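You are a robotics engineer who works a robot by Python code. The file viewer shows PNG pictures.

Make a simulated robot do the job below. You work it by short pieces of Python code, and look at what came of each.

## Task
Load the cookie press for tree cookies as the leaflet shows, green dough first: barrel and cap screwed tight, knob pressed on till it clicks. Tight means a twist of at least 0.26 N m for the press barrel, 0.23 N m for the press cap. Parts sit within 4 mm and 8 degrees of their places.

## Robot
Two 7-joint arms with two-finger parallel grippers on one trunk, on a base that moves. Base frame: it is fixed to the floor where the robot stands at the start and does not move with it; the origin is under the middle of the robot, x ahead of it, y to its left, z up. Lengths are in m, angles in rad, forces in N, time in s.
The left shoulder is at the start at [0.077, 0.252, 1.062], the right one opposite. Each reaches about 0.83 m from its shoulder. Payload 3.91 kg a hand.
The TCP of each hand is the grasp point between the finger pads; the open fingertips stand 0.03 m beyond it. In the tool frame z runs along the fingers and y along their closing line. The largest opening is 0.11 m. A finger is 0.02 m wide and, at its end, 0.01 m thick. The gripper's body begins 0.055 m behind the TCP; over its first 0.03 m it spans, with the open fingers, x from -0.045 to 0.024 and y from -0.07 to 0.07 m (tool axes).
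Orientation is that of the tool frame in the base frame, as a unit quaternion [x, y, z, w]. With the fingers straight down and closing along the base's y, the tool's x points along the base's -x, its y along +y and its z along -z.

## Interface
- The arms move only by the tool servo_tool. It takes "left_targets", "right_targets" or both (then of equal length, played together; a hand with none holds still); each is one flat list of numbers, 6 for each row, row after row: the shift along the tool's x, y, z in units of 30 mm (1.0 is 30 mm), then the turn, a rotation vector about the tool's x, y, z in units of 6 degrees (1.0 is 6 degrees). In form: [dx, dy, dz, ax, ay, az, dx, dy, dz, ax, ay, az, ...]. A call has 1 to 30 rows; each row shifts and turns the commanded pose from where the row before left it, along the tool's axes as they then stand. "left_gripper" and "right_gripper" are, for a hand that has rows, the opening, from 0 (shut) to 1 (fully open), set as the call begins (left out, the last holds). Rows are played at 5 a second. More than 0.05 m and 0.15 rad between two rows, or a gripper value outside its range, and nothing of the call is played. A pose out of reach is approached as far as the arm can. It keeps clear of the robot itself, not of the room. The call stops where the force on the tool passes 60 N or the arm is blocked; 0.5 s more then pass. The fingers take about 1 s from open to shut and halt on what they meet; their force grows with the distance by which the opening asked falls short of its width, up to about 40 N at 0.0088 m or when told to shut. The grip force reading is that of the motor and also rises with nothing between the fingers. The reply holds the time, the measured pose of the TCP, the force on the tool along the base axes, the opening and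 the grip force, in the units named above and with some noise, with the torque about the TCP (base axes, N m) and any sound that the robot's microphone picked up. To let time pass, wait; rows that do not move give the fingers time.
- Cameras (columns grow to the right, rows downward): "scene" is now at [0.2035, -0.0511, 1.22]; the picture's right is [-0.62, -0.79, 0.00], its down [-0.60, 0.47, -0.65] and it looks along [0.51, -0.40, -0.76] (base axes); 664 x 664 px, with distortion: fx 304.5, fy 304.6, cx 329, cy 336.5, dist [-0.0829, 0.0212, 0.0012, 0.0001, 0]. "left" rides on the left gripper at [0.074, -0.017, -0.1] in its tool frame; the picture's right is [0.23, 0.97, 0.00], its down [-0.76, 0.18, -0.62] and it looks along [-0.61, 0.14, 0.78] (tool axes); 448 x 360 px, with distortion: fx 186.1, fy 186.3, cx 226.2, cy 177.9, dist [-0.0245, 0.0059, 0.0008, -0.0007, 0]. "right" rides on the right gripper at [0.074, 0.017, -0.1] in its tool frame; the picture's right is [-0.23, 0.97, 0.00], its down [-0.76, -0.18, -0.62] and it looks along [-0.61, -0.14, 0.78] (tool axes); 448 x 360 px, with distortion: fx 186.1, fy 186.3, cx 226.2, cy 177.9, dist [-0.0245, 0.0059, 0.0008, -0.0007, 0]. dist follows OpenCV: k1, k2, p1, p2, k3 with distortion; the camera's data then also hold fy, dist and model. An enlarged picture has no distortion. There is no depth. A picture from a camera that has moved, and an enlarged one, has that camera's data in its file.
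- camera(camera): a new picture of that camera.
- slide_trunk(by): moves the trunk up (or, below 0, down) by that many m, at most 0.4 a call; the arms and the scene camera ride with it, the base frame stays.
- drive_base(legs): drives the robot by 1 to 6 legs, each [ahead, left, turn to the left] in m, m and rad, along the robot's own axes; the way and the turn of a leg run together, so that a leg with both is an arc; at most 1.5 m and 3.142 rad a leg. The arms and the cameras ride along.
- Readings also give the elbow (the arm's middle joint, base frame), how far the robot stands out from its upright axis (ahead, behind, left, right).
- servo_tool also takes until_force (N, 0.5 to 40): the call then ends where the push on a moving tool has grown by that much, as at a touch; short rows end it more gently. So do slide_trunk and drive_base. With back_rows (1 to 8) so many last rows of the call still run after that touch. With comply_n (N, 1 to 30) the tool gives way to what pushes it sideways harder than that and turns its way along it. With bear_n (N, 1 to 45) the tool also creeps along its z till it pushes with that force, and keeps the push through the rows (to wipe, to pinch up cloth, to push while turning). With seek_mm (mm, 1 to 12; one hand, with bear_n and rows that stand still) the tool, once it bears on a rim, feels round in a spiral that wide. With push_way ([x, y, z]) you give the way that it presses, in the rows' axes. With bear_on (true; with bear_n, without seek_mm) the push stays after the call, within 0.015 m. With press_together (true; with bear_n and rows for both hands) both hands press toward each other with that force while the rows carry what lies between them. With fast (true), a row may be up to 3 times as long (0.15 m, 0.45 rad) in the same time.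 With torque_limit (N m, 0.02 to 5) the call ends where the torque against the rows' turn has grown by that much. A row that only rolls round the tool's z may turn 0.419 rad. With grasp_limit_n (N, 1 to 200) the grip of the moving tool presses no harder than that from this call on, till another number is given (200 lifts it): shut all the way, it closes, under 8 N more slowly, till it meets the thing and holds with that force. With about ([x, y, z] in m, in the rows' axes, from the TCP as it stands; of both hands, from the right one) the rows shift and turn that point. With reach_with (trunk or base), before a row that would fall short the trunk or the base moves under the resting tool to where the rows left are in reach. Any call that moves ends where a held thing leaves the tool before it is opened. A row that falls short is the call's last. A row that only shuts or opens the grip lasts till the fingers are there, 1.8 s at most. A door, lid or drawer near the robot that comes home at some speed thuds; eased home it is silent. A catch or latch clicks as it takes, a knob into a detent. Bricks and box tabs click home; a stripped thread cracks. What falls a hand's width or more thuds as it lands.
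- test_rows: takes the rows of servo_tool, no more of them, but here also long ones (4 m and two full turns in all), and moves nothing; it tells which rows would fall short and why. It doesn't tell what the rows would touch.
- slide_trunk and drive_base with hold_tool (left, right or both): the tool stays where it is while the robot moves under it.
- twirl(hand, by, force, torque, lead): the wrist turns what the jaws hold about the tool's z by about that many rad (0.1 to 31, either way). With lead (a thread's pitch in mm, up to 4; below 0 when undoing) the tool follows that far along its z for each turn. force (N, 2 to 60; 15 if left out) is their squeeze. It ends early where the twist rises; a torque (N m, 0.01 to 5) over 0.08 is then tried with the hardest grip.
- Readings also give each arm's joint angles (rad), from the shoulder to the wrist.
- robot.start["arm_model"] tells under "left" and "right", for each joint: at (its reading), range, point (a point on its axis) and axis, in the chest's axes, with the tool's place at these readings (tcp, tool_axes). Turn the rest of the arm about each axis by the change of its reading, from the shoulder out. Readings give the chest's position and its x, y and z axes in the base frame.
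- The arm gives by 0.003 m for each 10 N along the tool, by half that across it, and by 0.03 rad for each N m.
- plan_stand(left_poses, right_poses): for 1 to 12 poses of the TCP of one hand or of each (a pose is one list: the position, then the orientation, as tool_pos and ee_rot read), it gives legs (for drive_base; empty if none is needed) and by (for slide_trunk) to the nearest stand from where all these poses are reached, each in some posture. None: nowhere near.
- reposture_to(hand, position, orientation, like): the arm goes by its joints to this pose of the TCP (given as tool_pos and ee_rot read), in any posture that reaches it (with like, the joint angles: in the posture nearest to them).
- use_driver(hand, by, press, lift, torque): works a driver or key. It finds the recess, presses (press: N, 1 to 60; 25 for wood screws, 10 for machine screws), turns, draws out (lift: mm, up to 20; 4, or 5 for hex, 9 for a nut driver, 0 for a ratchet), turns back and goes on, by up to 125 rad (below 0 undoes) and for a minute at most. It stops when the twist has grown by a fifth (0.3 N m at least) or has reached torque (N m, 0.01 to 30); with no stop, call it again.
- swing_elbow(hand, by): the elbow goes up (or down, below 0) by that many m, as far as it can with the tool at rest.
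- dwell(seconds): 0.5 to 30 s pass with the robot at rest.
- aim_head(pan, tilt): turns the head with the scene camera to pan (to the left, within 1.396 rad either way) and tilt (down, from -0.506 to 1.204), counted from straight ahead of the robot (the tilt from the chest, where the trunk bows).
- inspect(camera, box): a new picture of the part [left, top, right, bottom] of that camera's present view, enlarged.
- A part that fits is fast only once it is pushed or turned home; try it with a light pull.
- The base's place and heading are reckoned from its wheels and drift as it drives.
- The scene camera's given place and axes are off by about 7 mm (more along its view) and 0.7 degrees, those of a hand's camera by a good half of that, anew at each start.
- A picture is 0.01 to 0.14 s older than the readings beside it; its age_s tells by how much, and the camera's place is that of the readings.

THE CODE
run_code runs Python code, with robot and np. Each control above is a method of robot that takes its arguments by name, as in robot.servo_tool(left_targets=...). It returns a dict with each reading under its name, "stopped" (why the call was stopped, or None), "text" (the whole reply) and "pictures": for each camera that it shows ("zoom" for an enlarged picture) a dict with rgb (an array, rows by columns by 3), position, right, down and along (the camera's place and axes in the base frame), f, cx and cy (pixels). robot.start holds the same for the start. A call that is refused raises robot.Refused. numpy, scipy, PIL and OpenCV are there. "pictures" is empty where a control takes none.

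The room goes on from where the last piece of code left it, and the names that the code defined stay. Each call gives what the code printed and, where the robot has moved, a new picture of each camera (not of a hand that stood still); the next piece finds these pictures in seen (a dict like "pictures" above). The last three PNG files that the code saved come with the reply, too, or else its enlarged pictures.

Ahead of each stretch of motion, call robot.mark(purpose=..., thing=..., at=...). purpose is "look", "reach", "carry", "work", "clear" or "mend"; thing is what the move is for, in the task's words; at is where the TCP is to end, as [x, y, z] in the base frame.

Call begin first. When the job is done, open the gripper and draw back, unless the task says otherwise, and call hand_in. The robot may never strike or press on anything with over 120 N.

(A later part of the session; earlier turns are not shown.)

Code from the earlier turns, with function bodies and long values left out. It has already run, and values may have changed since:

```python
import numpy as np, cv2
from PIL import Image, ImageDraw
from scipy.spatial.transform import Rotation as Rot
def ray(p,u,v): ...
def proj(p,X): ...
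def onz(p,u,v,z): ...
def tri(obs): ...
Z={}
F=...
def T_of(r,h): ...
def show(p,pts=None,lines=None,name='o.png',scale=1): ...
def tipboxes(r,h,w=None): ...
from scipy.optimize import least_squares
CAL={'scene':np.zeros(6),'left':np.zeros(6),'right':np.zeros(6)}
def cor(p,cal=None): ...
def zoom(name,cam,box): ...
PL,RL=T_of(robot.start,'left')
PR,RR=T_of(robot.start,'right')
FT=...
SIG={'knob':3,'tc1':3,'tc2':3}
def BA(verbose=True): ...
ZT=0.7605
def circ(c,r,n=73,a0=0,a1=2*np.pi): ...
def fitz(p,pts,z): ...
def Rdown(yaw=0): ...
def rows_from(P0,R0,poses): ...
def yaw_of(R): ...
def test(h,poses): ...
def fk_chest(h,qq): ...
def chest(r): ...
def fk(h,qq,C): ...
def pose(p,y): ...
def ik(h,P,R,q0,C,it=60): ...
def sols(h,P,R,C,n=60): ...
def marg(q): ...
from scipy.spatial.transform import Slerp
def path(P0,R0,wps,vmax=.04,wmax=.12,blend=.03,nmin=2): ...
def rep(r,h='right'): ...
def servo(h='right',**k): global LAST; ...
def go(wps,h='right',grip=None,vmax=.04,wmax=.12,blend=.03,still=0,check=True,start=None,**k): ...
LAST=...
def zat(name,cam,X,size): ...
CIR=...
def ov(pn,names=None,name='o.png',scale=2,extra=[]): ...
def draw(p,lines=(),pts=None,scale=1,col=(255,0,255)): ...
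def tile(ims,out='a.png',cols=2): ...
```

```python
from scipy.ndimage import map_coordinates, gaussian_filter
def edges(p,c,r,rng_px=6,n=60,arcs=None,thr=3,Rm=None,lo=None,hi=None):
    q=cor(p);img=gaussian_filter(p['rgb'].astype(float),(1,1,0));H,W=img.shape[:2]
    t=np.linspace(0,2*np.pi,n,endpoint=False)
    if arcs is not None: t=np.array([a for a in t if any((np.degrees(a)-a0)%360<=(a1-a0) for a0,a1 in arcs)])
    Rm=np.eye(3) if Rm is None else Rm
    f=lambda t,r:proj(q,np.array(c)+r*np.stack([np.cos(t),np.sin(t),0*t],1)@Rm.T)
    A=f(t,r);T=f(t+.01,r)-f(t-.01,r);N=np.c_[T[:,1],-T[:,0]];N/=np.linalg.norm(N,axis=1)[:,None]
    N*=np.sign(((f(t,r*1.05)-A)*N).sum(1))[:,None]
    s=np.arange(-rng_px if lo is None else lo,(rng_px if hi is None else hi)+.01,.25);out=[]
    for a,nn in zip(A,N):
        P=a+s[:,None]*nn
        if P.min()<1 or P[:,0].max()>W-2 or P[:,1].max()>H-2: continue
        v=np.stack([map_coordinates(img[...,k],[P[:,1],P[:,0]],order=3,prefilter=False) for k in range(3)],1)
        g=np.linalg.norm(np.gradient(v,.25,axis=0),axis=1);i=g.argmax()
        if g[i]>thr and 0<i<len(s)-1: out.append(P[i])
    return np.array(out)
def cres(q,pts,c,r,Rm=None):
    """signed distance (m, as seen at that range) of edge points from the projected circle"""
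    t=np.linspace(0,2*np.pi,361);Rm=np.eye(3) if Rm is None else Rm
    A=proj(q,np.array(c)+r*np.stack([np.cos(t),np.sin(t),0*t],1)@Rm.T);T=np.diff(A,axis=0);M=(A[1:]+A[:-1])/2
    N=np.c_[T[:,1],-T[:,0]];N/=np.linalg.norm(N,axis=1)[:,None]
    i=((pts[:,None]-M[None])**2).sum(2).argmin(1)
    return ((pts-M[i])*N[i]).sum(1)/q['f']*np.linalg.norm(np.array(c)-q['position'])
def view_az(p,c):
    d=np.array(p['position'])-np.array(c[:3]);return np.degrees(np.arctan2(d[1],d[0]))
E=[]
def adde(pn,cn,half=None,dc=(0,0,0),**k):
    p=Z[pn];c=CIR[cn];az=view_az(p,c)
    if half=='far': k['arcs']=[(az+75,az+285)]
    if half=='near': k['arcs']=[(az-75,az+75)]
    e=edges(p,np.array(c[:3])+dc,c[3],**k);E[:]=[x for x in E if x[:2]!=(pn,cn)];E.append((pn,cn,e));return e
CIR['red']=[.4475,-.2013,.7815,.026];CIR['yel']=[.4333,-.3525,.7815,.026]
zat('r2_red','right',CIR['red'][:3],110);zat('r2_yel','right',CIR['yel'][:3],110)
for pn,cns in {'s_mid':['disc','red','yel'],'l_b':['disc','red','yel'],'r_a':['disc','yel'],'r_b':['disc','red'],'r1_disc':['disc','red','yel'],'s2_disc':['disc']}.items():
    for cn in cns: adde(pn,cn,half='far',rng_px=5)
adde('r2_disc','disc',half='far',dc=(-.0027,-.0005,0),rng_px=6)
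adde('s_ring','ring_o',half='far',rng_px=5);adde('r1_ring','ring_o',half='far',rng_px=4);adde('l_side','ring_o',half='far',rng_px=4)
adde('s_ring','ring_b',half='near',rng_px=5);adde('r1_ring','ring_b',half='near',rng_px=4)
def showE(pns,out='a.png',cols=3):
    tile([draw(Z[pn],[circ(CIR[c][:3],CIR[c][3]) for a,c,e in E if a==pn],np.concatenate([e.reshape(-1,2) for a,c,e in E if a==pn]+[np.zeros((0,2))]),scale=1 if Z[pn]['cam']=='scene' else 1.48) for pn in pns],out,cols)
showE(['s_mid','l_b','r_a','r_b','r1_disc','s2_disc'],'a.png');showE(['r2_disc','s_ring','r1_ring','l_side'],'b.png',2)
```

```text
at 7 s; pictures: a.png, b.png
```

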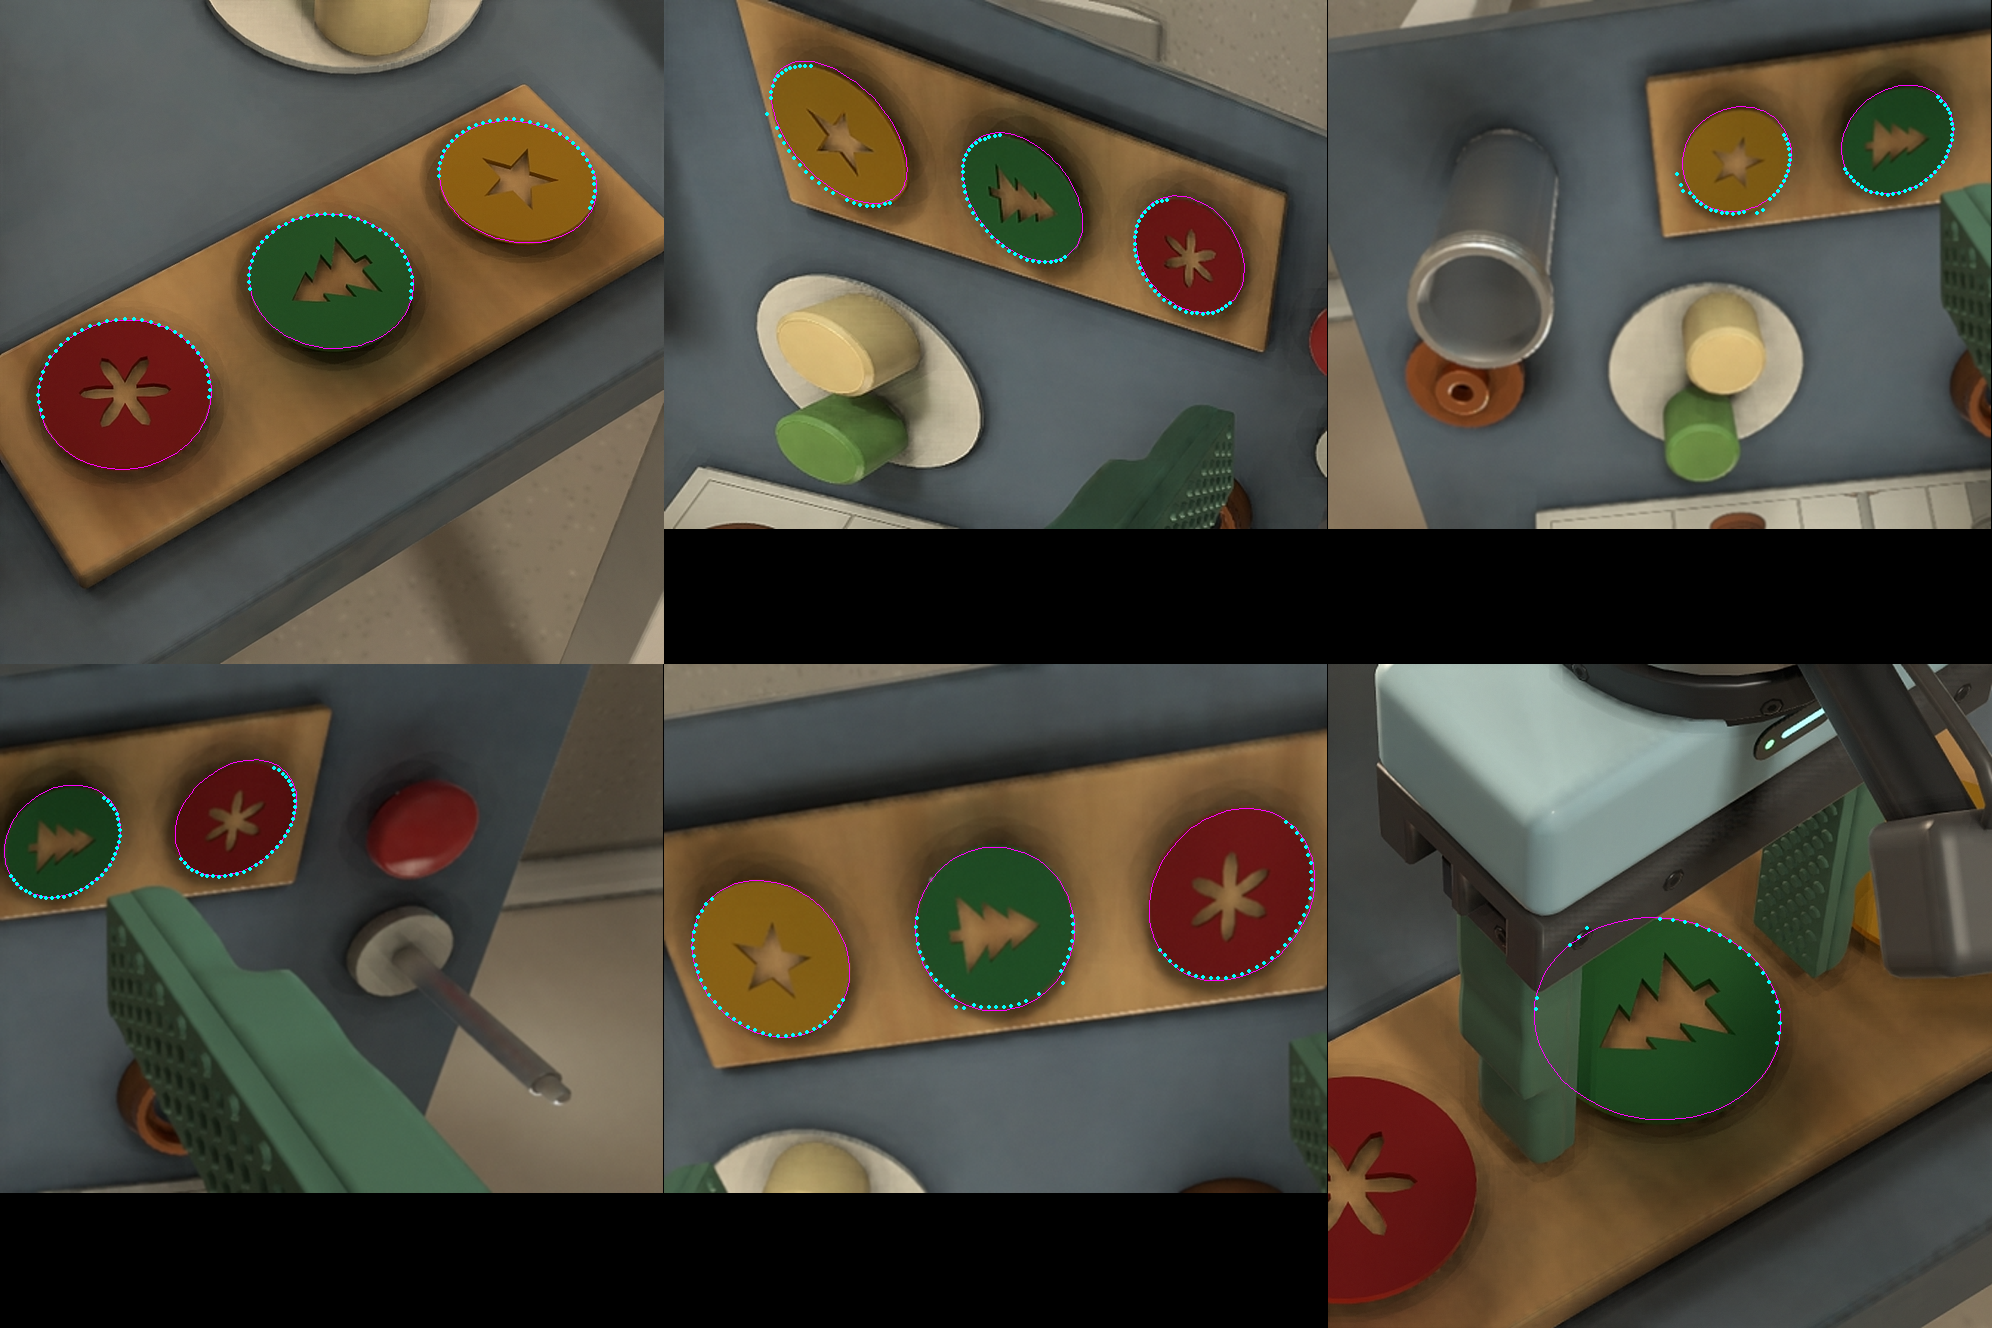

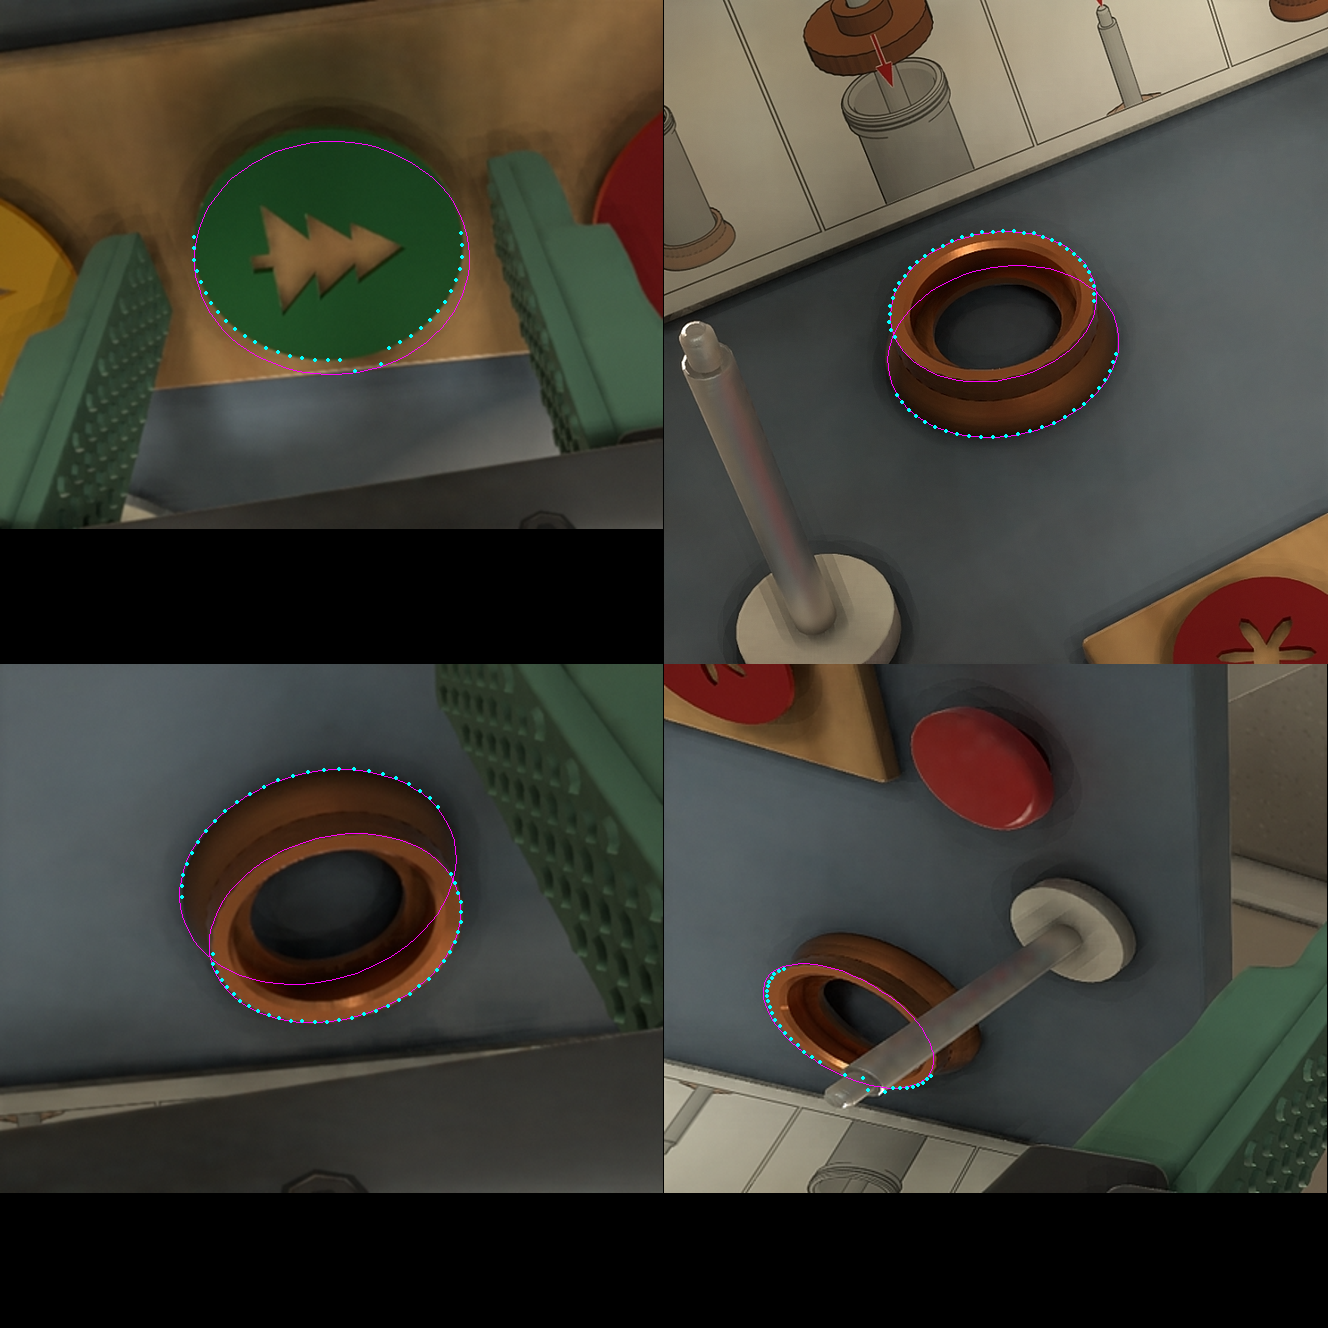

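```python
P1,R1=np.array([0.4406,-0.2759,0.9492]),None
P2,R2=T_of(LAST,'right')
FT+=[(Z['s2_disc'],424,260,P2,R2,-1,-1,.0656),(Z['s2_disc'],486,318,P2,R2,1,-1,.0656),(Z['s2_disc'],251,480,P2,R2,1,1,.0656)]
CIR['ring_b'][2]=ZT+.0005
def BA2(cns,verbose=True):
    names=[n for n in F if n not in('red','green','yel','knob','gdough','ydough')]
    x0=np.concatenate([CAL['scene'],CAL['left'],CAL['right'],[.0097,.0009,.0304]]+[tri([(cor(p),u,v) for p,u,v in F[n]])[0] for n in names]+[CIR[c] for c in cns])
    k0=21+3*len(names)
    def res(x,det=False):
        cal={'scene':x[:6],'left':x[6:12],'right':x[12:18]};a,b,c=x[18:21];out=[];cache={}
        def cc(p):
            if id(p) not in cache: cache[id(p)]=cor(p,cal)
            return cache[id(p)]
        out+=list(x[:3]/[.007,.007,.012])+list(x[3:6]/.012)+list(x[6:9]/.005)+list(x[9:12]/.007)+list(x[12:15]/.005)+list(x[15:18]/.007)
        out+=[(a-.0095)/.002,b/.001,(c-.03)/.001]
        for p,u,v,P,R,sx,sy,w in FT:
            X=P+R@np.array([sx*a,sy*(w/2+b),c]);q=cc(p);d=np.linalg.norm(X-q['position'])
            out+=list((proj(q,X)[0]-[u,v])/p['f']*d/(.0004 if p['cam']!='scene' else .0007))
        for i,n in enumerate(names):
            X=x[21+3*i:24+3*i]
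            for p,u,v in F[n]:
                q=cc(p);d=np.linalg.norm(X-q['position'])
                out+=list((proj(q,X)[0]-[u,v])/p['f']*d/(.0007*SIG.get(n,1)))
        C={c:x[k0+4*i:k0+4*i+4] for i,c in enumerate(cns)}
        for pn,cn,e in E:
            if cn in C and len(e):
                rr=cres(cc(Z[pn]),e,C[cn][:3],C[cn][3]);out+=list(rr/.0008)
                if det: print(pn,cn,len(e),'med %.2f mad %.2f'%(np.median(rr)*1e3,np.median(abs(rr))*1e3))
        for a_,b_ in(('red','disc'),('yel','disc')):
            if a_ in C: out+=list((C[a_][2:]-C[b_][2:])/.0002)
        if 'ring_b' in C: out+=list((C['ring_b'][:2]-C['ring_o'][:2])/.0002)
        return np.array(out)
    s=least_squares(res,x0,x_scale=.001,loss='cauchy',f_scale=1.0,diff_step=None,max_nfev=25);x=s.x
    CAL.update({'scene':x[:6],'left':x[6:12],'right':x[12:18]})
    for i,c in enumerate(cns): CIR[c]=list(x[k0+4*i:k0+4*i+4]);print(c,np.array(CIR[c]))
    print('cost',s.cost,len(s.fun));print(CAL,x[18:21]);print(np.round(s.fun[21:21+2*len(FT)],1));res(x,True)
    for n in names:
        X,e=tri([(cor(p),u,v) for p,u,v in F[n]]);print(n,X,np.round(np.array(e)*1000,1))
BA2(['disc','red','yel','ring_o','ring_b'])
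def fitc(obs,c0,r,fixz=None,freer=False):
    def f(x):
        c=[x[0],x[1],x[2] if fixz is None else fixz]
        return np.concatenate([cres(cor(p),e,c,x[3] if freer else r) for p,e in obs]+[[(x[2]-c0[2])*1e-3,(x[3]-r)*1e-3]])/.0002
    s=least_squares(f,list(c0[:3])+[r],x_scale=.001,loss='cauchy')
    if fixz is not None: s.x[2]=fixz
    return s.x,np.median(abs(s.fun))*.2
e=[x for x in E if x[0]=='r2_disc'][0][2]
for fz in (None,CIR['disc'][2]):
    x,m=fitc([(Z['r2_disc'],e)],CIR['disc'],CIR['disc'][3],fz);print(x,m,'tool',R2.T@(x[:3]-P2))
```

```text
disc [ 0.4425 -0.2784  0.7796  0.0259]
red [ 0.4495 -0.2023  0.7796  0.0258]
yel [ 0.4356 -0.3545  0.7796  0.0259]
ring_o [ 0.6106 -0.2101  0.7803  0.033 ]
ring_b [ 0.6106 -0.2101  0.7584  0.038 ]
cost 51.851761329552026 759
{'scene': array([-0.0067, -0.01  ,  0.0178, -0.0032,  0.0007, -0.0042]), 'left': array([-0.    , -0.001 , -0.0067,  0.0003,  0.0035, -0.0038]), 'right': array([-0.0009,  0.0017, -0.0074,  0.0009, -0.0034, -0.0042])} [0.0097 0.0006 0.0301]
[ 0.1  0.6 -0.5  0.8 -3.2  0.1 -3.3  0.1 -0.2 -8.4  0.3 -7.3  0.5 -8.2
  0.2 -8.7  0.1 -0.6  1.2  0.8 -0.2 -0.1 -0.5 -0.3  0.1 -0.1 -0.1  0.9
  1.4 -0.5  1.   1.2  0.5  0.7 -0.8  0.9]
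s_mid disc 35 med 0.02 mad 0.04
s_mid red 35 med 0.00 mad 0.04
s_mid yel 35 med 0.04 mad 0.06
l_b disc 35 med -0.06 mad 0.09
l_b red 35 med -0.07 mad 0.09
l_b yel 32 med -0.06 mad 0.13
r_a disc 35 med 0.02 mad 0.08
r_a yel 31 med 0.03 mad 0.17
r_b disc 34 med 0.02 mad 0.11
r_b red 35 med 0.13 mad 0.13
r1_disc disc 32 med -0.03 mad 0.06
r1_disc red 35 med -0.04 mad 0.10
r1_disc yel 35 med 0.02 mad 0.06
s2_disc disc 23 med -0.04 mad 0.10
r2_disc disc 34 med 0.17 mad 0.18
s_ring ring_o 35 med -0.02 mad 0.14
r1_ring ring_o 35 med -0.06 mad 0.11
l_side ring_o 31 med 0.11 mad 0.20
s_ring ring_b 25 med -0.06 mad 0.06
r1_ring ring_b 25 med 0.06 mad 0.07
rodtip [ 0.5442 -0.11    0.8935] [0.5 0.5 0.5]
pl_top [ 0.5433 -0.1102  0.7684] [0.5 0.5 0.5]
barrel_top [ 0.4261 -0.468   0.8877] [0.1 0.1]
cap_top [ 0.5334 -0.5249  0.7839] [0.1 0.1]
boardc1 [ 0.4715 -0.3958  0.767 ] [0.7 0.3 0.4]
boardc2 [ 0.4927 -0.1671  0.7659] [1.1 1.  0.7 1.1]
tc1 [ 0.3945 -0.0478  0.7585] [0.8 0.8 0.4]
tc2 [ 0.3432 -0.5547  0.7635] [0.1 0.1]
[ 0.4428 -0.2785  0.7789  0.0259] 0.021548204271993877 tool [-0.0039  0.0005  0.0273]
[ 0.4422 -0.2784  0.7796  0.0259] 0.026632092076970166 tool [-0.0033  0.0006  0.0266]
at 7 s; pictures: none, as the robot has not moved
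```

```python
CAL_B2={k:v.copy() for k,v in CAL.items()}
def nudge(d,h='right',level=False,n=1,still=0,grip=None,**k):
    P,R=T_of(LAST,h);R1=Rdown(yaw_of(R)) if level else R
    sl=Slerp([0,1],Rot.from_matrix([R,R1]))
    rows=rows_from(P,R,[(P+np.array(d)*(i+1)/n,sl((i+1)/n).as_matrix()) for i in range(n)])+[0.]*6*still
    a={h+'_targets':rows}
    if grip is not None: a[h+'_gripper']=grip
    return servo(h,**a,**k)
def grip(g,h='right',n=1,**k):
    return servo(h,**{h+'_targets':[0.]*6*n,h+'_gripper':g},**k)
nudge([.001,.001,-.0016],level=True)
grip(0,grasp_limit_n=14)
zat('r3_disc','right',[.4408,-.2773,.78],130)
zat('s3_disc','scene',[.4408,-.2773,.79],80)
```

```text
t 7.9 stop None | P [ 0.4441 -0.2773  0.8059] yaw 0.0 z [-0.002 -0.004 -1.   ] | F [-0.3, 0.4, -0.7] T [0.01, 0.01, -0.01] | w 0.0656 0.1 q [1.965, 1.052, -1.597, 2.093, 1.415, -1.47, 1.049]
   > right joints allow a turn about the tool's z of: [1.92, -4.014]
t 9.3 stop None | P [ 0.4408 -0.2767  0.8054] yaw -0.2 z [ 0.002 -0.    -1.   ] | F [0.2, -0.4, 0.9] T [-0.03, 0.0, 0.0] | w 0.051 11.2 q [2.005, 1.059, -1.635, 2.101, 1.426, -1.45, 1.058]
   > right joints allow a turn about the tool's z of: [1.92, -4.014]
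at 9 s; pictures: scene, right, 074_zoom.png, 076_zoom.png
```

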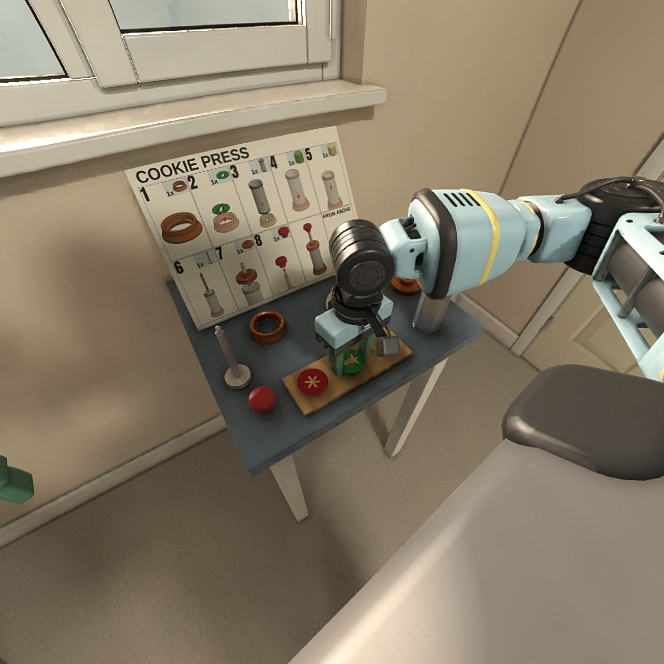

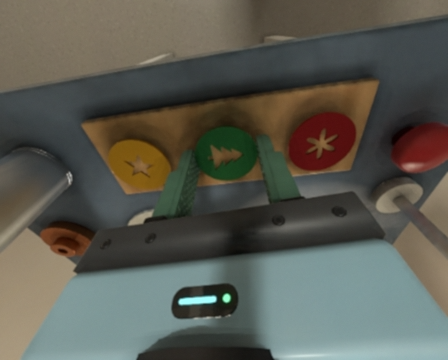

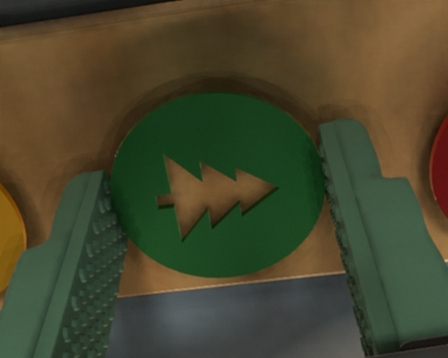

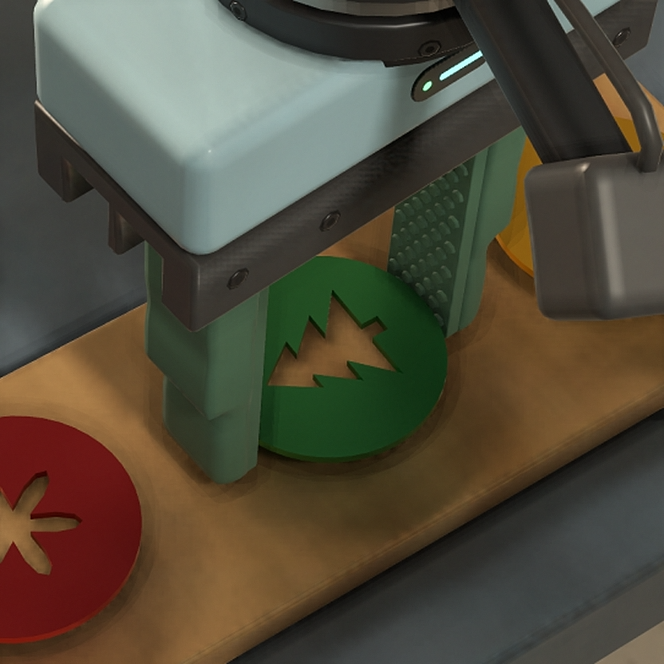

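```python
robot.mark(purpose='carry',thing='tree disc',at=[.609,-.21,.822])
go([([.4408,-.2767,.85],0),([.609,-.21,.85],0),([.609,-.21,.823],0)],vmax=.035,still=1)
zat('r4_disc','right',[.609,-.21,.785],150)
zat('s4_disc','scene',[.609,-.21,.79],80)
```

```text
t 11.5 stop None | P [ 0.609  -0.2111  0.8228] yaw 0.1 z [-0.004  0.002 -1.   ] | F [-0.2, 0.6, 0.6] T [0.01, 0.0, -0.03] | w 0.051 11.6 q [2.059, 0.571, -1.592, 1.353, 1.525, -1.497, 0.782]
   > right joints allow a turn about the tool's z of: [2.269, -3.665]
at 12 s; pictures: scene, right, 081_zoom.png, 083_zoom.png
```

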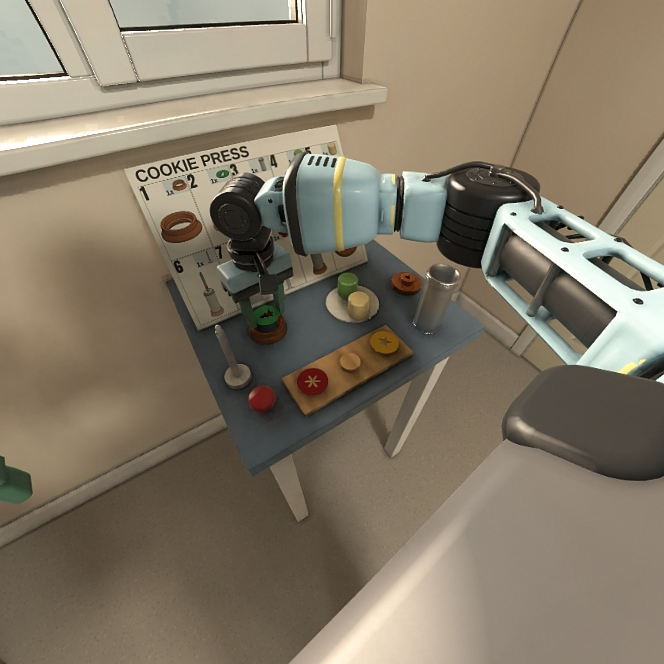

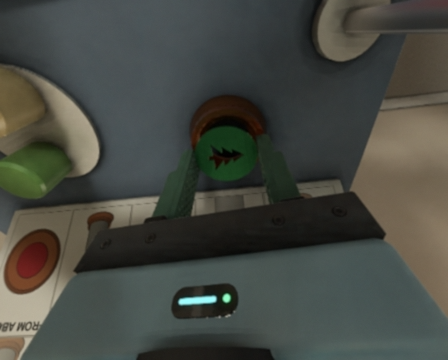

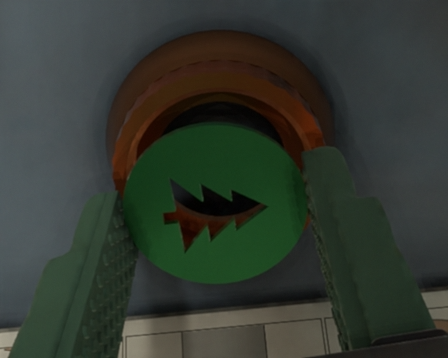

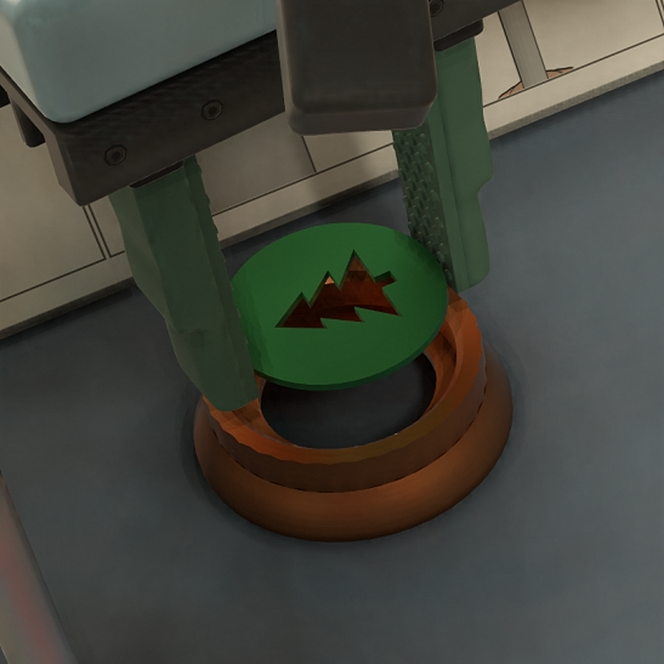

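```python
P,R=T_of(LAST,'right')
def fit_iter(views,c0,r,fixz=None,freer=False,rngs=(9,5,3),thr=2):
    x=np.array(list(c0[:3])+[r])
    for g in rngs:
        obs=[]
        for pn,arcs in views:
            p=Z[pn];az=view_az(p,x)
            obs.append((p,edges(p,x[:3],x[3],rng_px=g,n=90,arcs=[(az+a,az+b) for a,b in arcs],thr=thr)))
        x,m=fitc([o for o in obs if len(o[1])],x,x[3],fixz,freer)
    return x,m,obs
d0=[.6115,-.2105,.7965]
xd,m,od=fit_iter([('r4_disc',[(70,290)]),('s4_disc',[(100,240)])],d0,.0259);print('disc both',xd,m,'tool',R.T@(xd[:3]-P))
xd1,m,_=fit_iter([('r4_disc',[(70,290)])],xd,.0259,rngs=(4,3));print('disc hand',xd1,m,'tool',R.T@(xd1[:3]-P))
xr,m,orr=fit_iter([('r4_disc',[(-75,75)]),('s4_disc',[(-80,80)])],CIR['ring_b'],.038);print('ring both',xr,m)
xr1,m,_=fit_iter([('r4_disc',[(-75,75)])],xr,.038,rngs=(4,3));print('ring hand',xr1,m)
xr1,m,_=fit_iter([('r4_disc',[(-75,75)])],xr,.038,fixz=.7584,rngs=(4,3));print('ring hand',xr1,m)
xr2,m,_=fit_iter([('s4_disc',[(-80,80)])],xr,.038,fixz=.7584,rngs=(4,3));print('ring scene',xr2,m)
xd2,m,_=fit_iter([('s4_disc',[(100,240)])],xd,.0259,fixz=xd1[2],rngs=(4,3));print('disc scene',xd2,m)
L=[circ(xd[:3],xd[3]),circ(xr[:3],xr[3]),circ(xr[:3]+[0,0,.0219],.033),circ(xr[:3]+[0,0,.0219],.0275)]
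tile([draw(Z['r4_disc'],L,np.r_[od[0][1],orr[0][1]],2),draw(Z['s4_disc'],L,np.r_[od[1][1],orr[1][1]],1.08)])
```

```text
disc both [ 0.6135 -0.2132  0.7953  0.0259] 0.1107027530948016 tool [-0.0046 -0.0021  0.0274]
disc hand [ 0.6105 -0.2131  0.799   0.0259] 0.04508343454289433 tool [-0.0016 -0.002   0.0238]
ring both [ 0.6114 -0.2103  0.7571  0.038 ] 0.06807856418504431
ring hand [ 0.6099 -0.2112  0.7614  0.038 ] 0.04548712246221248
ring hand [ 0.6105 -0.2115  0.7584  0.038 ] 0.05663465567552435
ring scene [ 0.6104 -0.2099  0.7584  0.038 ] 0.008477173351008732
disc scene [ 0.6099 -0.2114  0.799   0.0259] 0.012748791632220141
at 12 s; pictures: a.png
```

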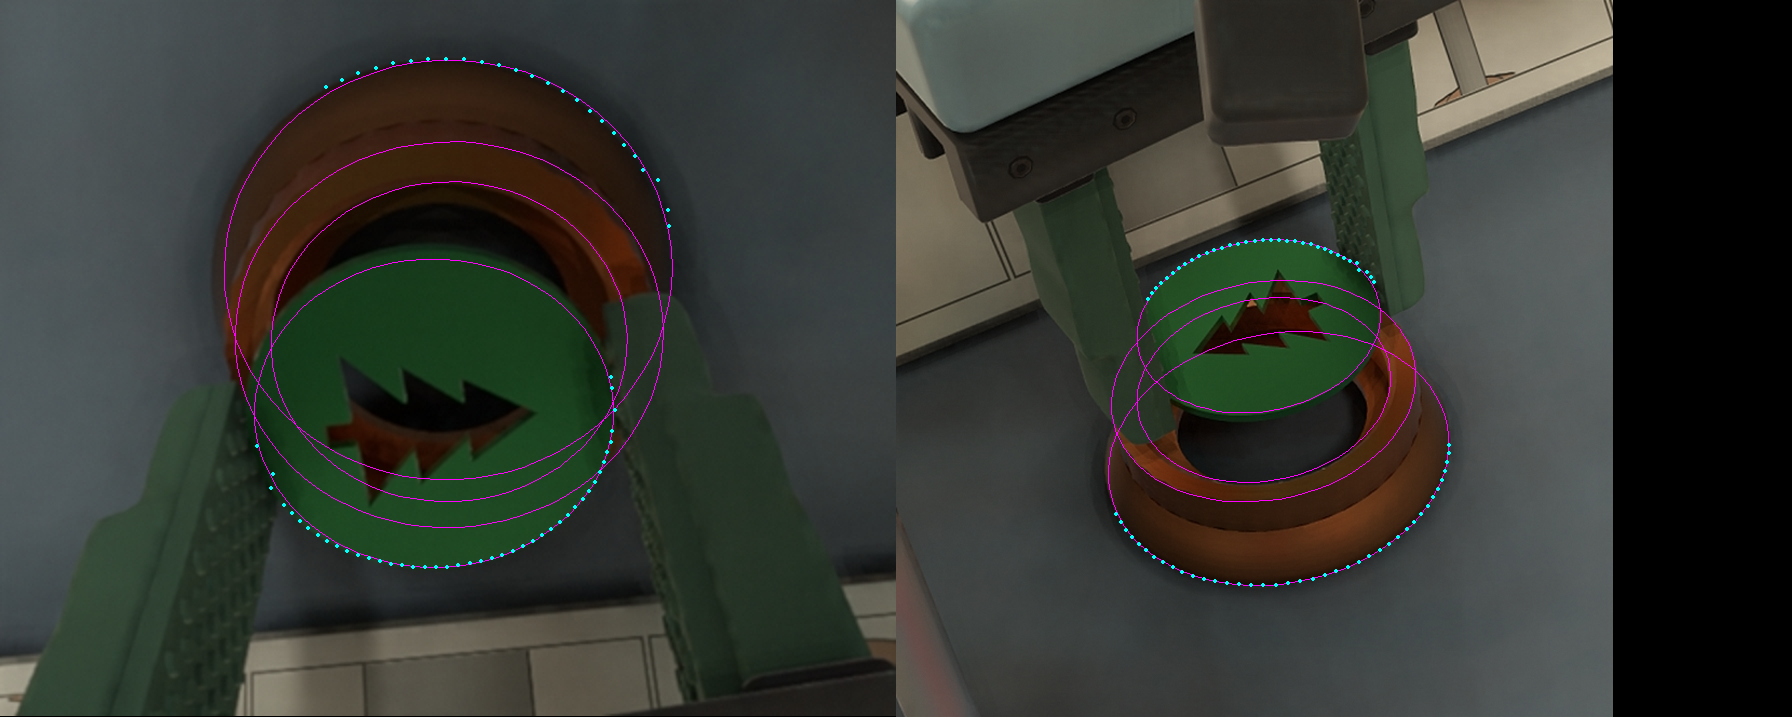

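```python
def mount(h):
    s=1 if h=='right' else -1
    a=np.arctan2(.2277,.9737);b=np.arccos(.7813)
    rad=np.array([np.cos(a),s*np.sin(a),0]);al=-np.sin(b)*rad+[0,0,np.cos(b)];ri=np.array([-s*np.sin(a),np.cos(a),0]);return np.array([.0737,s*.0172,-.1]),np.stack([ri,np.cross(al,ri),al],1)
def tool_from(p):
    t,M=mount(p['cam']);R=np.stack([p['right'],p['down'],p['along']],1);U,_,Vt=np.linalg.svd(R);R=U@Vt@M.T
    return np.array(p['position'])-R@t,R
print(mount('right'))
for n,rd in(('r_a',[0.3283,-0.3937,1.1091]),('l_a',[0.427,-0.064,1.0291]),('l_side',[0.4006,0.1495,1.0099]),('r1_disc',[0.4406,-0.2759,0.9492]),('r2_disc',[0.439,-0.2789,0.8062]),('r3_disc',[0.4408,-0.2767,0.8054]),('r4_disc',[0.609,-0.2111,0.8228])):
    P_,R_=tool_from(Z[n]);print(n,P_,R_[:,2],round(yaw_of(R_),2),(np.array(rd)-P_)*1000)
PLc,RLc=tool_from(Z['l_a']);PRc,RRc=tool_from(Z['r_a']);P2c,R2c=tool_from(Z['r2_disc'])
FT=[(p,u,v,*((PLc,RLc) if P_ is PL else (PRc,RRc) if P_ is PR else (P2c,R2c)),sx,sy,w) for p,u,v,P_,R_,sx,sy,w in FT]
CAL.update({'scene':np.array([-0.0065,-0.0101,0.0179,-0.0039,0.0006,-0.0035]),'left':np.array([-0.0004,-0.0008,-0.0056,0.0029,0.0019,-0.0039]),'right':np.array([-0.0015,-0.001,-0.0083,-0.003,0.,-0.0021])})
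BA2(['disc','red','yel','ring_o','ring_b'])
```

```text
(array([ 0.0737,  0.0172, -0.1   ]), array([[-0.2277, -0.7608, -0.6078],
       [ 0.9737, -0.1779, -0.1421],
       [ 0.    , -0.6242,  0.7813]]))
r_a [ 0.3286 -0.3924  1.1098] [-0.0002 -0.0006 -1.    ] 0.0 [-0.2858 -1.3435 -0.6992]
l_a [ 0.428  -0.0647  1.0294] [ 0.     -0.0006 -1.    ] 0.01 [-1.0016  0.7481 -0.2929]
l_side [0.399  0.1501 1.0114] [-0.0004 -0.0008 -1.    ] -0.03 [ 1.6328 -0.5815 -1.4555]
r1_disc [ 0.4398 -0.2758  0.95  ] [ 0.0022  0.0043 -1.    ] 0.13 [ 0.8434 -0.0904 -0.7897]
r2_disc [ 0.4386 -0.2777  0.8059] [-0.0039 -0.0023 -1.    ] 0.04 [ 0.3771 -1.2193  0.3457]
r3_disc [ 0.4406 -0.2773  0.807 ] [ 0.0003  0.0012 -1.    ] -0.27 [ 0.1519  0.6209 -1.6   ]
r4_disc [ 0.6081 -0.2108  0.8237] [-0.0046  0.0027 -1.    ] 0.17 [ 0.9084 -0.2869 -0.918 ]
disc [ 0.4442 -0.2794  0.78    0.0259]
red [ 0.4511 -0.2032  0.78    0.0258]
yel [ 0.4372 -0.3555  0.78    0.0259]
ring_o [ 0.612  -0.2111  0.7811  0.033 ]
ring_b [ 0.612  -0.2111  0.7592  0.0379]
cost 61.12635341581295 759
{'scene': array([-0.0069, -0.0102,  0.0188, -0.0005,  0.0007, -0.0033]), 'left': array([-0.0011, -0.0005, -0.0059, -0.0015,  0.0022, -0.0041]), 'right': array([-0.0015,  0.0034, -0.0065,  0.001 , -0.0034, -0.004 ])} [0.0097 0.0008 0.0302]
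[  0.1   0.1  -0.5   0.4  -1.2   0.2  -1.4   0.2   3.1 -12.1   3.7 -10.6
   7.6 -13.1   7.2 -13.1  -0.6  -0.5   0.6   1.    0.1  -0.3  -0.2  -0.4
   0.3   0.    0.3   1.    1.1  -0.    0.6   5.2   0.2   4.6  -1.6   5.2]
s_mid disc 35 med 0.03 mad 0.05
s_mid red 35 med 0.04 mad 0.04
s_mid yel 35 med 0.03 mad 0.06
l_b disc 35 med -0.06 mad 0.09
l_b red 35 med -0.07 mad 0.08
l_b yel 32 med -0.03 mad 0.14
r_a disc 35 med 0.01 mad 0.07
r_a yel 31 med 0.03 mad 0.14
r_b disc 34 med 0.01 mad 0.11
r_b red 35 med 0.12 mad 0.12
r1_disc disc 32 med -0.04 mad 0.06
r1_disc red 35 med -0.07 mad 0.10
r1_disc yel 35 med -0.01 mad 0.04
s2_disc disc 23 med -0.03 mad 0.10
r2_disc disc 34 med 0.16 mad 0.16
s_ring ring_o 35 med -0.10 mad 0.14
r1_ring ring_o 35 med -0.01 mad 0.08
l_side ring_o 31 med 0.11 mad 0.18
s_ring ring_b 25 med -0.02 mad 0.05
r1_ring ring_b 25 med 0.02 mad 0.04
rodtip [ 0.5457 -0.111   0.8938] [0.4 0.4 0.3]
pl_top [ 0.5448 -0.1113  0.769 ] [0.5 0.5 0.5]
barrel_top [ 0.4276 -0.4689  0.8881] [0.2 0.2]
cap_top [ 0.5346 -0.5257  0.7849] [0.1 0.1]
boardc1 [ 0.4731 -0.3968  0.7675] [0.7 0.3 0.4]
boardc2 [ 0.4943 -0.1681  0.7664] [1.1 1.  0.7 1.1]
tc1 [ 0.3962 -0.0489  0.759 ] [0.7 0.6 0.4]
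tc2 [ 0.3448 -0.5557  0.7638] [0.2 0.2]
at 12 s; pictures: none, as the robot has not moved
```

```python
GC={}
def gkey(p): return (p['cam'],)+tuple(np.round(p['position'],4))+tuple(np.round(p['along'],4))
def cor(p,cal=None,gc=None):
    c=(cal or CAL)[p['cam']];g=(GC if gc is None else gc).get(gkey(p))
    R=np.stack([p['right'],p['down'],p['along']],1);U,_,Vt=np.linalg.svd(R);R=U@Vt;pos=np.array(p['position'])
    if g is not None:
        G=Rot.from_rotvec(g[3:]).as_matrix();o=pos if p['cam']=='scene' else tool_from(p)[0]
        pos=o+G@(pos-o)+g[:3];R=G@R
    q=dict(p);q['position']=pos+R@c[:3];q['right'],q['down'],q['along']=(R@Rot.from_rotvec(c[3:]).as_matrix()).T
    return q
def tool_c(p,gc=None):
    P,R=tool_from(p);g=(GC if gc is None else gc).get(gkey(p))
    return (P,R) if g is None else (P+g[:3],Rot.from_rotvec(g[3:]).as_matrix()@R)
FT3=[(p,u,v,Z['l_a'] if P_ is PLc else Z['r_a'] if P_ is PRc else Z['r2_disc'],sx,sy,w) for p,u,v,P_,R_,sx,sy,w in FT]
FT3+=[(Z['s1_f'],459,260,Z['r1_disc'],-1,-1,.11),(Z['s1_f'],513,299,Z['r1_disc'],1,-1,.11),(Z['s1_f'],169,501,Z['r1_disc'],1,1,.11)]
RD={'r_a':[0.3283,-0.3937,1.1091],'l_a':[0.427,-0.064,1.0291],'l_side':[0.4006,0.1495,1.0099],'r1_disc':[0.4406,-0.2759,0.9492],'r2_disc':[0.439,-0.2789,0.8062],'r4_disc':[0.609,-0.2111,0.8228]}
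E[:]=[x for x in E if x[0] not in('r4_disc','s4_disc')]+[('r4_disc','ring_b',orr[0][1]),('s4_disc','ring_b',orr[1][1])]
from scipy.sparse import lil_matrix
def BA3(cns,det=True):
    names=[n for n in F if n not in('red','green','yel','knob','gdough','ydough')]
    pics=[f[0] for f in FT3]+[f[3] for f in FT3]+[o[0] for n in names for o in F[n]]+[Z[e[0]] for e in E if e[1] in cns]
    keys=sorted({gkey(p) for p in pics})
    x0=np.concatenate([CAL['scene'],CAL['left'],CAL['right'],[.0097,.0009,.0304]]+[tri([(cor(p),u,v) for p,u,v in F[n]])[0] for n in names]+[CIR[c] for c in cns]+[GC.get(k,np.zeros(6)) for k in keys])
    k0=21+3*len(names);k1=k0+4*len(cns)
    rob=lambda r:np.sign(r)*np.sqrt(np.log1p(r*r))
    def res(x,det=False):
        cal={'scene':x[:6],'left':x[6:12],'right':x[12:18]};a,b,c=x[18:21];out=[];cache={}
        gc={k:x[k1+6*i:k1+6*i+6] for i,k in enumerate(keys)}
        def cc(p):
            if id(p) not in cache: cache[id(p)]=cor(p,cal,gc)
            return cache[id(p)]
        out+=list(x[:3]/[.007,.007,.012])+list(x[3:6]/.012)+list(x[6:9]/.005)+list(x[9:12]/.007)+list(x[12:15]/.005)+list(x[15:18]/.007)
        out+=[(a-.0095)/.002,b/.001,(c-.03)/.001]
        for p,u,v,tp,sx,sy,w in FT3:
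            P,R=tool_c(tp,gc);X=P+R@np.array([sx*a,sy*(w/2+b),c]);q=cc(p);d=np.linalg.norm(X-q['position'])
            out+=list((proj(q,X)[0]-[u,v])/p['f']*d/(.0003 if p['cam']!='scene' else .0005))
        for k,g in gc.items(): out+=list(g[:3]/(.0005 if k[0]=='scene' else .001))+list(g[3:]/(.001 if k[0]=='scene' else .002))
        for n,rd in RD.items(): out+=list((tool_c(Z[n],gc)[0]-rd)/.001)
        for i,n in enumerate(names):
            X=x[21+3*i:24+3*i]
            for p,u,v in F[n]:
                q=cc(p);d=np.linalg.norm(X-q['position'])
                out+=list(rob((proj(q,X)[0]-[u,v])/p['f']*d/(.0007*SIG.get(n,1))))
        C={c:x[k0+4*i:k0+4*i+4] for i,c in enumerate(cns)}
        for pn,cn,e in E:
            if cn in C and len(e):
                rr=cres(cc(Z[pn]),e,C[cn][:3],C[cn][3]);out+=list(rob(rr/.0004)*.6)
        for a_,b_ in(('red','disc'),('yel','disc')):
            if a_ in C: out+=list((C[a_][2:]-C[b_][2:])/.0002)
        if 'ring_b' in C: out+=list((C['ring_b'][:2]-C['ring_o'][:2])/.0002)
        return np.array(out)
    s=least_squares(res,x0,x_scale=.001,max_nfev=10);x=s.x
    CAL.update({'scene':x[:6],'left':x[6:12],'right':x[12:18]})
    for i,k in enumerate(keys): GC[k]=x[k1+6*i:k1+6*i+6];print(k[:4],np.round(GC[k]*1e3,1))
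    for i,c in enumerate(cns): CIR[c]=list(x[k0+4*i:k0+4*i+4]);print(c,np.array(CIR[c]))
    print('cost',s.cost,len(s.fun));print(CAL,x[18:21]);print(np.round(s.fun[21:21+2*len(FT3)],1))
    for n in names:
        X,e=tri([(cor(p),u,v) for p,u,v in F[n]]);print(n,X,np.round(np.array(e)*1000,1))
import time;t0=time.time();BA3(['disc','red','yel','ring_o','ring_b']);print(time.time()-t0)
```

```text
('left', np.float64(0.3253), np.float64(0.133), np.float64(1.1114)) [ 0.8 -0.4 -0.6 -0.5 -0.1 -0.3]
('left', np.float64(0.3543), np.float64(-0.0819), np.float64(1.1294)) [-1.2  0.8 -0.4  1.5  0.8 -0.2]
('right', np.float64(0.2549), np.float64(-0.3751), np.float64(1.2098)) [-0.1 -0.3 -0.7  0.4 -0.1 -0.5]
('right', np.float64(0.3653), np.float64(-0.2603), np.float64(0.9061)) [ 0.4 -0.7  0.9  0.1 -0.4  0.4]
('right', np.float64(0.3658), np.float64(-0.2592), np.float64(1.0499)) [ 0.6 -0.6 -0.6 -0.9  0.4 -0.3]
('right', np.float64(0.5348), np.float64(-0.1941), np.float64(0.9241)) [ 0.7 -0.1 -0.5 -0.  -0.1 -0. ]
('scene', np.float64(0.2028), np.float64(-0.0512), np.float64(1.2228)) [ 0.2  0.2  0.   0.2 -0.3  0.2]
('scene', np.float64(0.2035), np.float64(-0.0511), np.float64(1.22)) [-0.   0.  -0.2  0.1  0.4  0.3]
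('scene', np.float64(0.2039), np.float64(-0.051), np.float64(1.2186)) [-0.1 -0.1  0.1 -0.3  0.1 -0.4]
('scene', np.float64(0.2039), np.float64(-0.051), np.float64(1.2187)) [ 0. -0.  0. -0. -0. -0.]
('scene', np.float64(0.204), np.float64(-0.0511), np.float64(1.2183)) [ 0.  -0.   0.  -0.1 -0.1 -0. ]
disc [ 0.4409 -0.2773  0.7796  0.0257]
red [ 0.4479 -0.2015  0.7796  0.0257]
yel [ 0.4339 -0.3531  0.7796  0.0258]
ring_o [ 0.609  -0.2094  0.78    0.0328]
ring_b [ 0.609  -0.2094  0.7581  0.038 ]
cost 48.33561448331345 914
{'scene': array([-0.0066, -0.0112,  0.0179, -0.0077,  0.0011, -0.0048]), 'left': array([-0.0015,  0.0004, -0.0046,  0.0061,  0.0033, -0.0019]), 'right': array([ 0.0005, -0.0015, -0.0082, -0.0025, -0.004 , -0.0036])} [0.0097 0.0007 0.0304]
[ 0.3 -0.4 -0.5  0.7  0.1 -0.4 -0.2  0.4  0.1 -0.8  0.8  0.3 -0.  -0.2
 -0.4 -1.4 -0.3 -0.8  1.2  1.2 -0.4 -0.  -0.9 -0.4 -0.1 -1.  -0.3  0.7
  0.6 -0.3  0.8 -0.5  0.1 -1.2 -1.8 -0.6  0.6 -0.2  0.5  0.3 -0.7 -0.2]
rodtip [ 0.542  -0.1097  0.8937] [0.4 0.3 0.7]
pl_top [ 0.5412 -0.1099  0.7686] [0.2 0.1 0.2]
barrel_top [ 0.4244 -0.4664  0.8872] [0.4 0.4]
cap_top [ 0.5322 -0.5239  0.7824] [0. 0.]
boardc1 [ 0.4697 -0.3944  0.7666] [0.7 0.3 0.6]
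boardc2 [ 0.4908 -0.1665  0.7662] [0.9 0.9 0.8 1.3]
tc1 [ 0.3934 -0.0475  0.7582] [0.6 0.5 0.3]
tc2 [ 0.3415 -0.5525  0.7639] [0. 0.]
57.813629388809204
at 12 s; pictures: none, as the robot has not moved
```

```python
ZT=.7578
P,R=tool_c(Z['r4_disc']);print('tool',P,R[:,2])
xd,m,od=fit_iter([('r4_disc',[(70,290)]),('s4_disc',[(100,240)])],[.6095,-.2115,.797],.0257);print('disc both',xd,m,'tool',R.T@(xd[:3]-P))
xd1,m,_=fit_iter([('r4_disc',[(70,290)])],xd,.0257,rngs=(4,3));print('disc hand',xd1,m,'tool',R.T@(xd1[:3]-P))
for fz in(.796,.797,.798):
    print(fit_iter([('r4_disc',[(70,290)])],xd,.0257,fixz=fz,rngs=(4,3))[:2],fit_iter([('s4_disc',[(100,240)])],xd,.0257,fixz=fz,rngs=(4,3))[:2])
print(fit_iter([('r4_disc',[(-75,75)])],CIR['ring_b'],.038,fixz=.7581,rngs=(4,3))[:2],fit_iter([('s4_disc',[(-80,80)])],CIR['ring_b'],.038,fixz=.7581,rngs=(4,3))[:2])
```

```text
tool [ 0.6088 -0.2109  0.8233] [-0.0045  0.0027 -1.    ]
disc both [ 0.6086 -0.2111  0.7985  0.0257] 0.04184158429710022 tool [ 0.0001 -0.0003  0.0248]
disc hand [ 0.6085 -0.2111  0.7986  0.0257] 0.018217267318352846 tool [ 0.0002 -0.0003  0.0246]
(array([ 0.6107, -0.2115,  0.796 ,  0.0257]), np.float64(0.13201000570678775)) (array([ 0.6111, -0.212 ,  0.796 ,  0.0257]), np.float64(0.006509445734849292))
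(array([ 0.6098, -0.2114,  0.797 ,  0.0257]), np.float64(0.07683088265555311)) (array([ 0.6101, -0.2116,  0.797 ,  0.0257]), np.float64(0.002254284627523593))
(array([ 0.609 , -0.2112,  0.798 ,  0.0257]), np.float64(0.06823029412124695)) (array([ 0.6091, -0.2112,  0.798 ,  0.0257]), np.float64(0.0006985105708567669))
(array([ 0.6089, -0.2096,  0.7581,  0.038 ]), np.float64(0.012056800444412178)) (array([ 0.6089, -0.2094,  0.7581,  0.038 ]), np.float64(0.0015409854843341743))
at 12 s; pictures: none, as the robot has not moved
```

```python
robot.mark(purpose='carry',thing='tree disc',at=[.609,-.2094,.812])
nudge([.0003,.0016,-.0112],n=3,still=2)
zat('r5_disc','right',[.609,-.21,.785],140)
zat('s5_disc','scene',[.609,-.21,.785],70)
def disc_vs_ring(rn,sn,z0):
    P,R=tool_c(Z[rn]);print('tool',P,R[:,2])
    xd,m,od=fit_iter([(rn,[(70,290)])],P+R@[.0001,-.0003,.0247],.0257,rngs=(6,3));print('disc hand',xd,m,R.T@(xd[:3]-P))
    xr,m,orr=fit_iter([(rn,[(-75,75)])],CIR['ring_b'],.038,fixz=xd[2]-(z0-.7581),rngs=(6,3),thr=1.2);print('ring hand',xr,m,'off',xr[:2]-xd[:2])
    xd2,m,od2=fit_iter([(sn,[(100,240)])],xd,.0257,fixz=z0,rngs=(8,4,3));xr2,m,or2=fit_iter([(sn,[(-80,80)])],CIR['ring_b'],.038,fixz=.7581,rngs=(6,3));print('scene',xd2,xr2,'off',xr2[:2]-xd2[:2])
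    L=lambda xd,xr:[circ(xd[:3],xd[3]),circ(xr[:3],xr[3]),circ(xr[:3]+[0,0,.0219],.033)]
    tile([draw(Z[rn],L(xd,xr),np.r_[od[0][1],orr[0][1]],2),draw(Z[sn],L(xd2,xr2),np.r_[od2[0][1],or2[0][1]],1.08)])
disc_vs_ring('r5_disc','s5_disc',(tool_c(Z['r5_disc'])[0][2]+LAST['right_tool_pos'][2])/2-.0247)
```

```text
t 12.6 stop None | P [ 0.6112 -0.2102  0.811 ] yaw 0.1 z [-0.004  0.002 -1.   ] | F [-0.7, -0.3, -0.1] T [0.03, 0.01, 0.02] | w 0.051 11.4 q [2.04, 0.564, -1.593, 1.34, 1.511, -1.482, 0.778]
   > right joints allow a turn about the tool's z of: [2.269, -3.665]
tool [ 0.6101 -0.2101  0.8135] [-0.0046  0.0001 -1.    ]
disc hand [ 0.6097 -0.2103  0.7889  0.0257] 0.09246040916692119 [ 0.0003 -0.0003  0.0245]
ring hand [ 0.6089 -0.2103  0.7595  0.038 ] 0.05461563181672502 off [-0.0008  0.0001]
scene [ 0.6094 -0.2095  0.7875  0.0257] [ 0.6087 -0.2094  0.7581  0.038 ] off [-0.0007  0.0001]
at 13 s; pictures: scene, right, a.png
```

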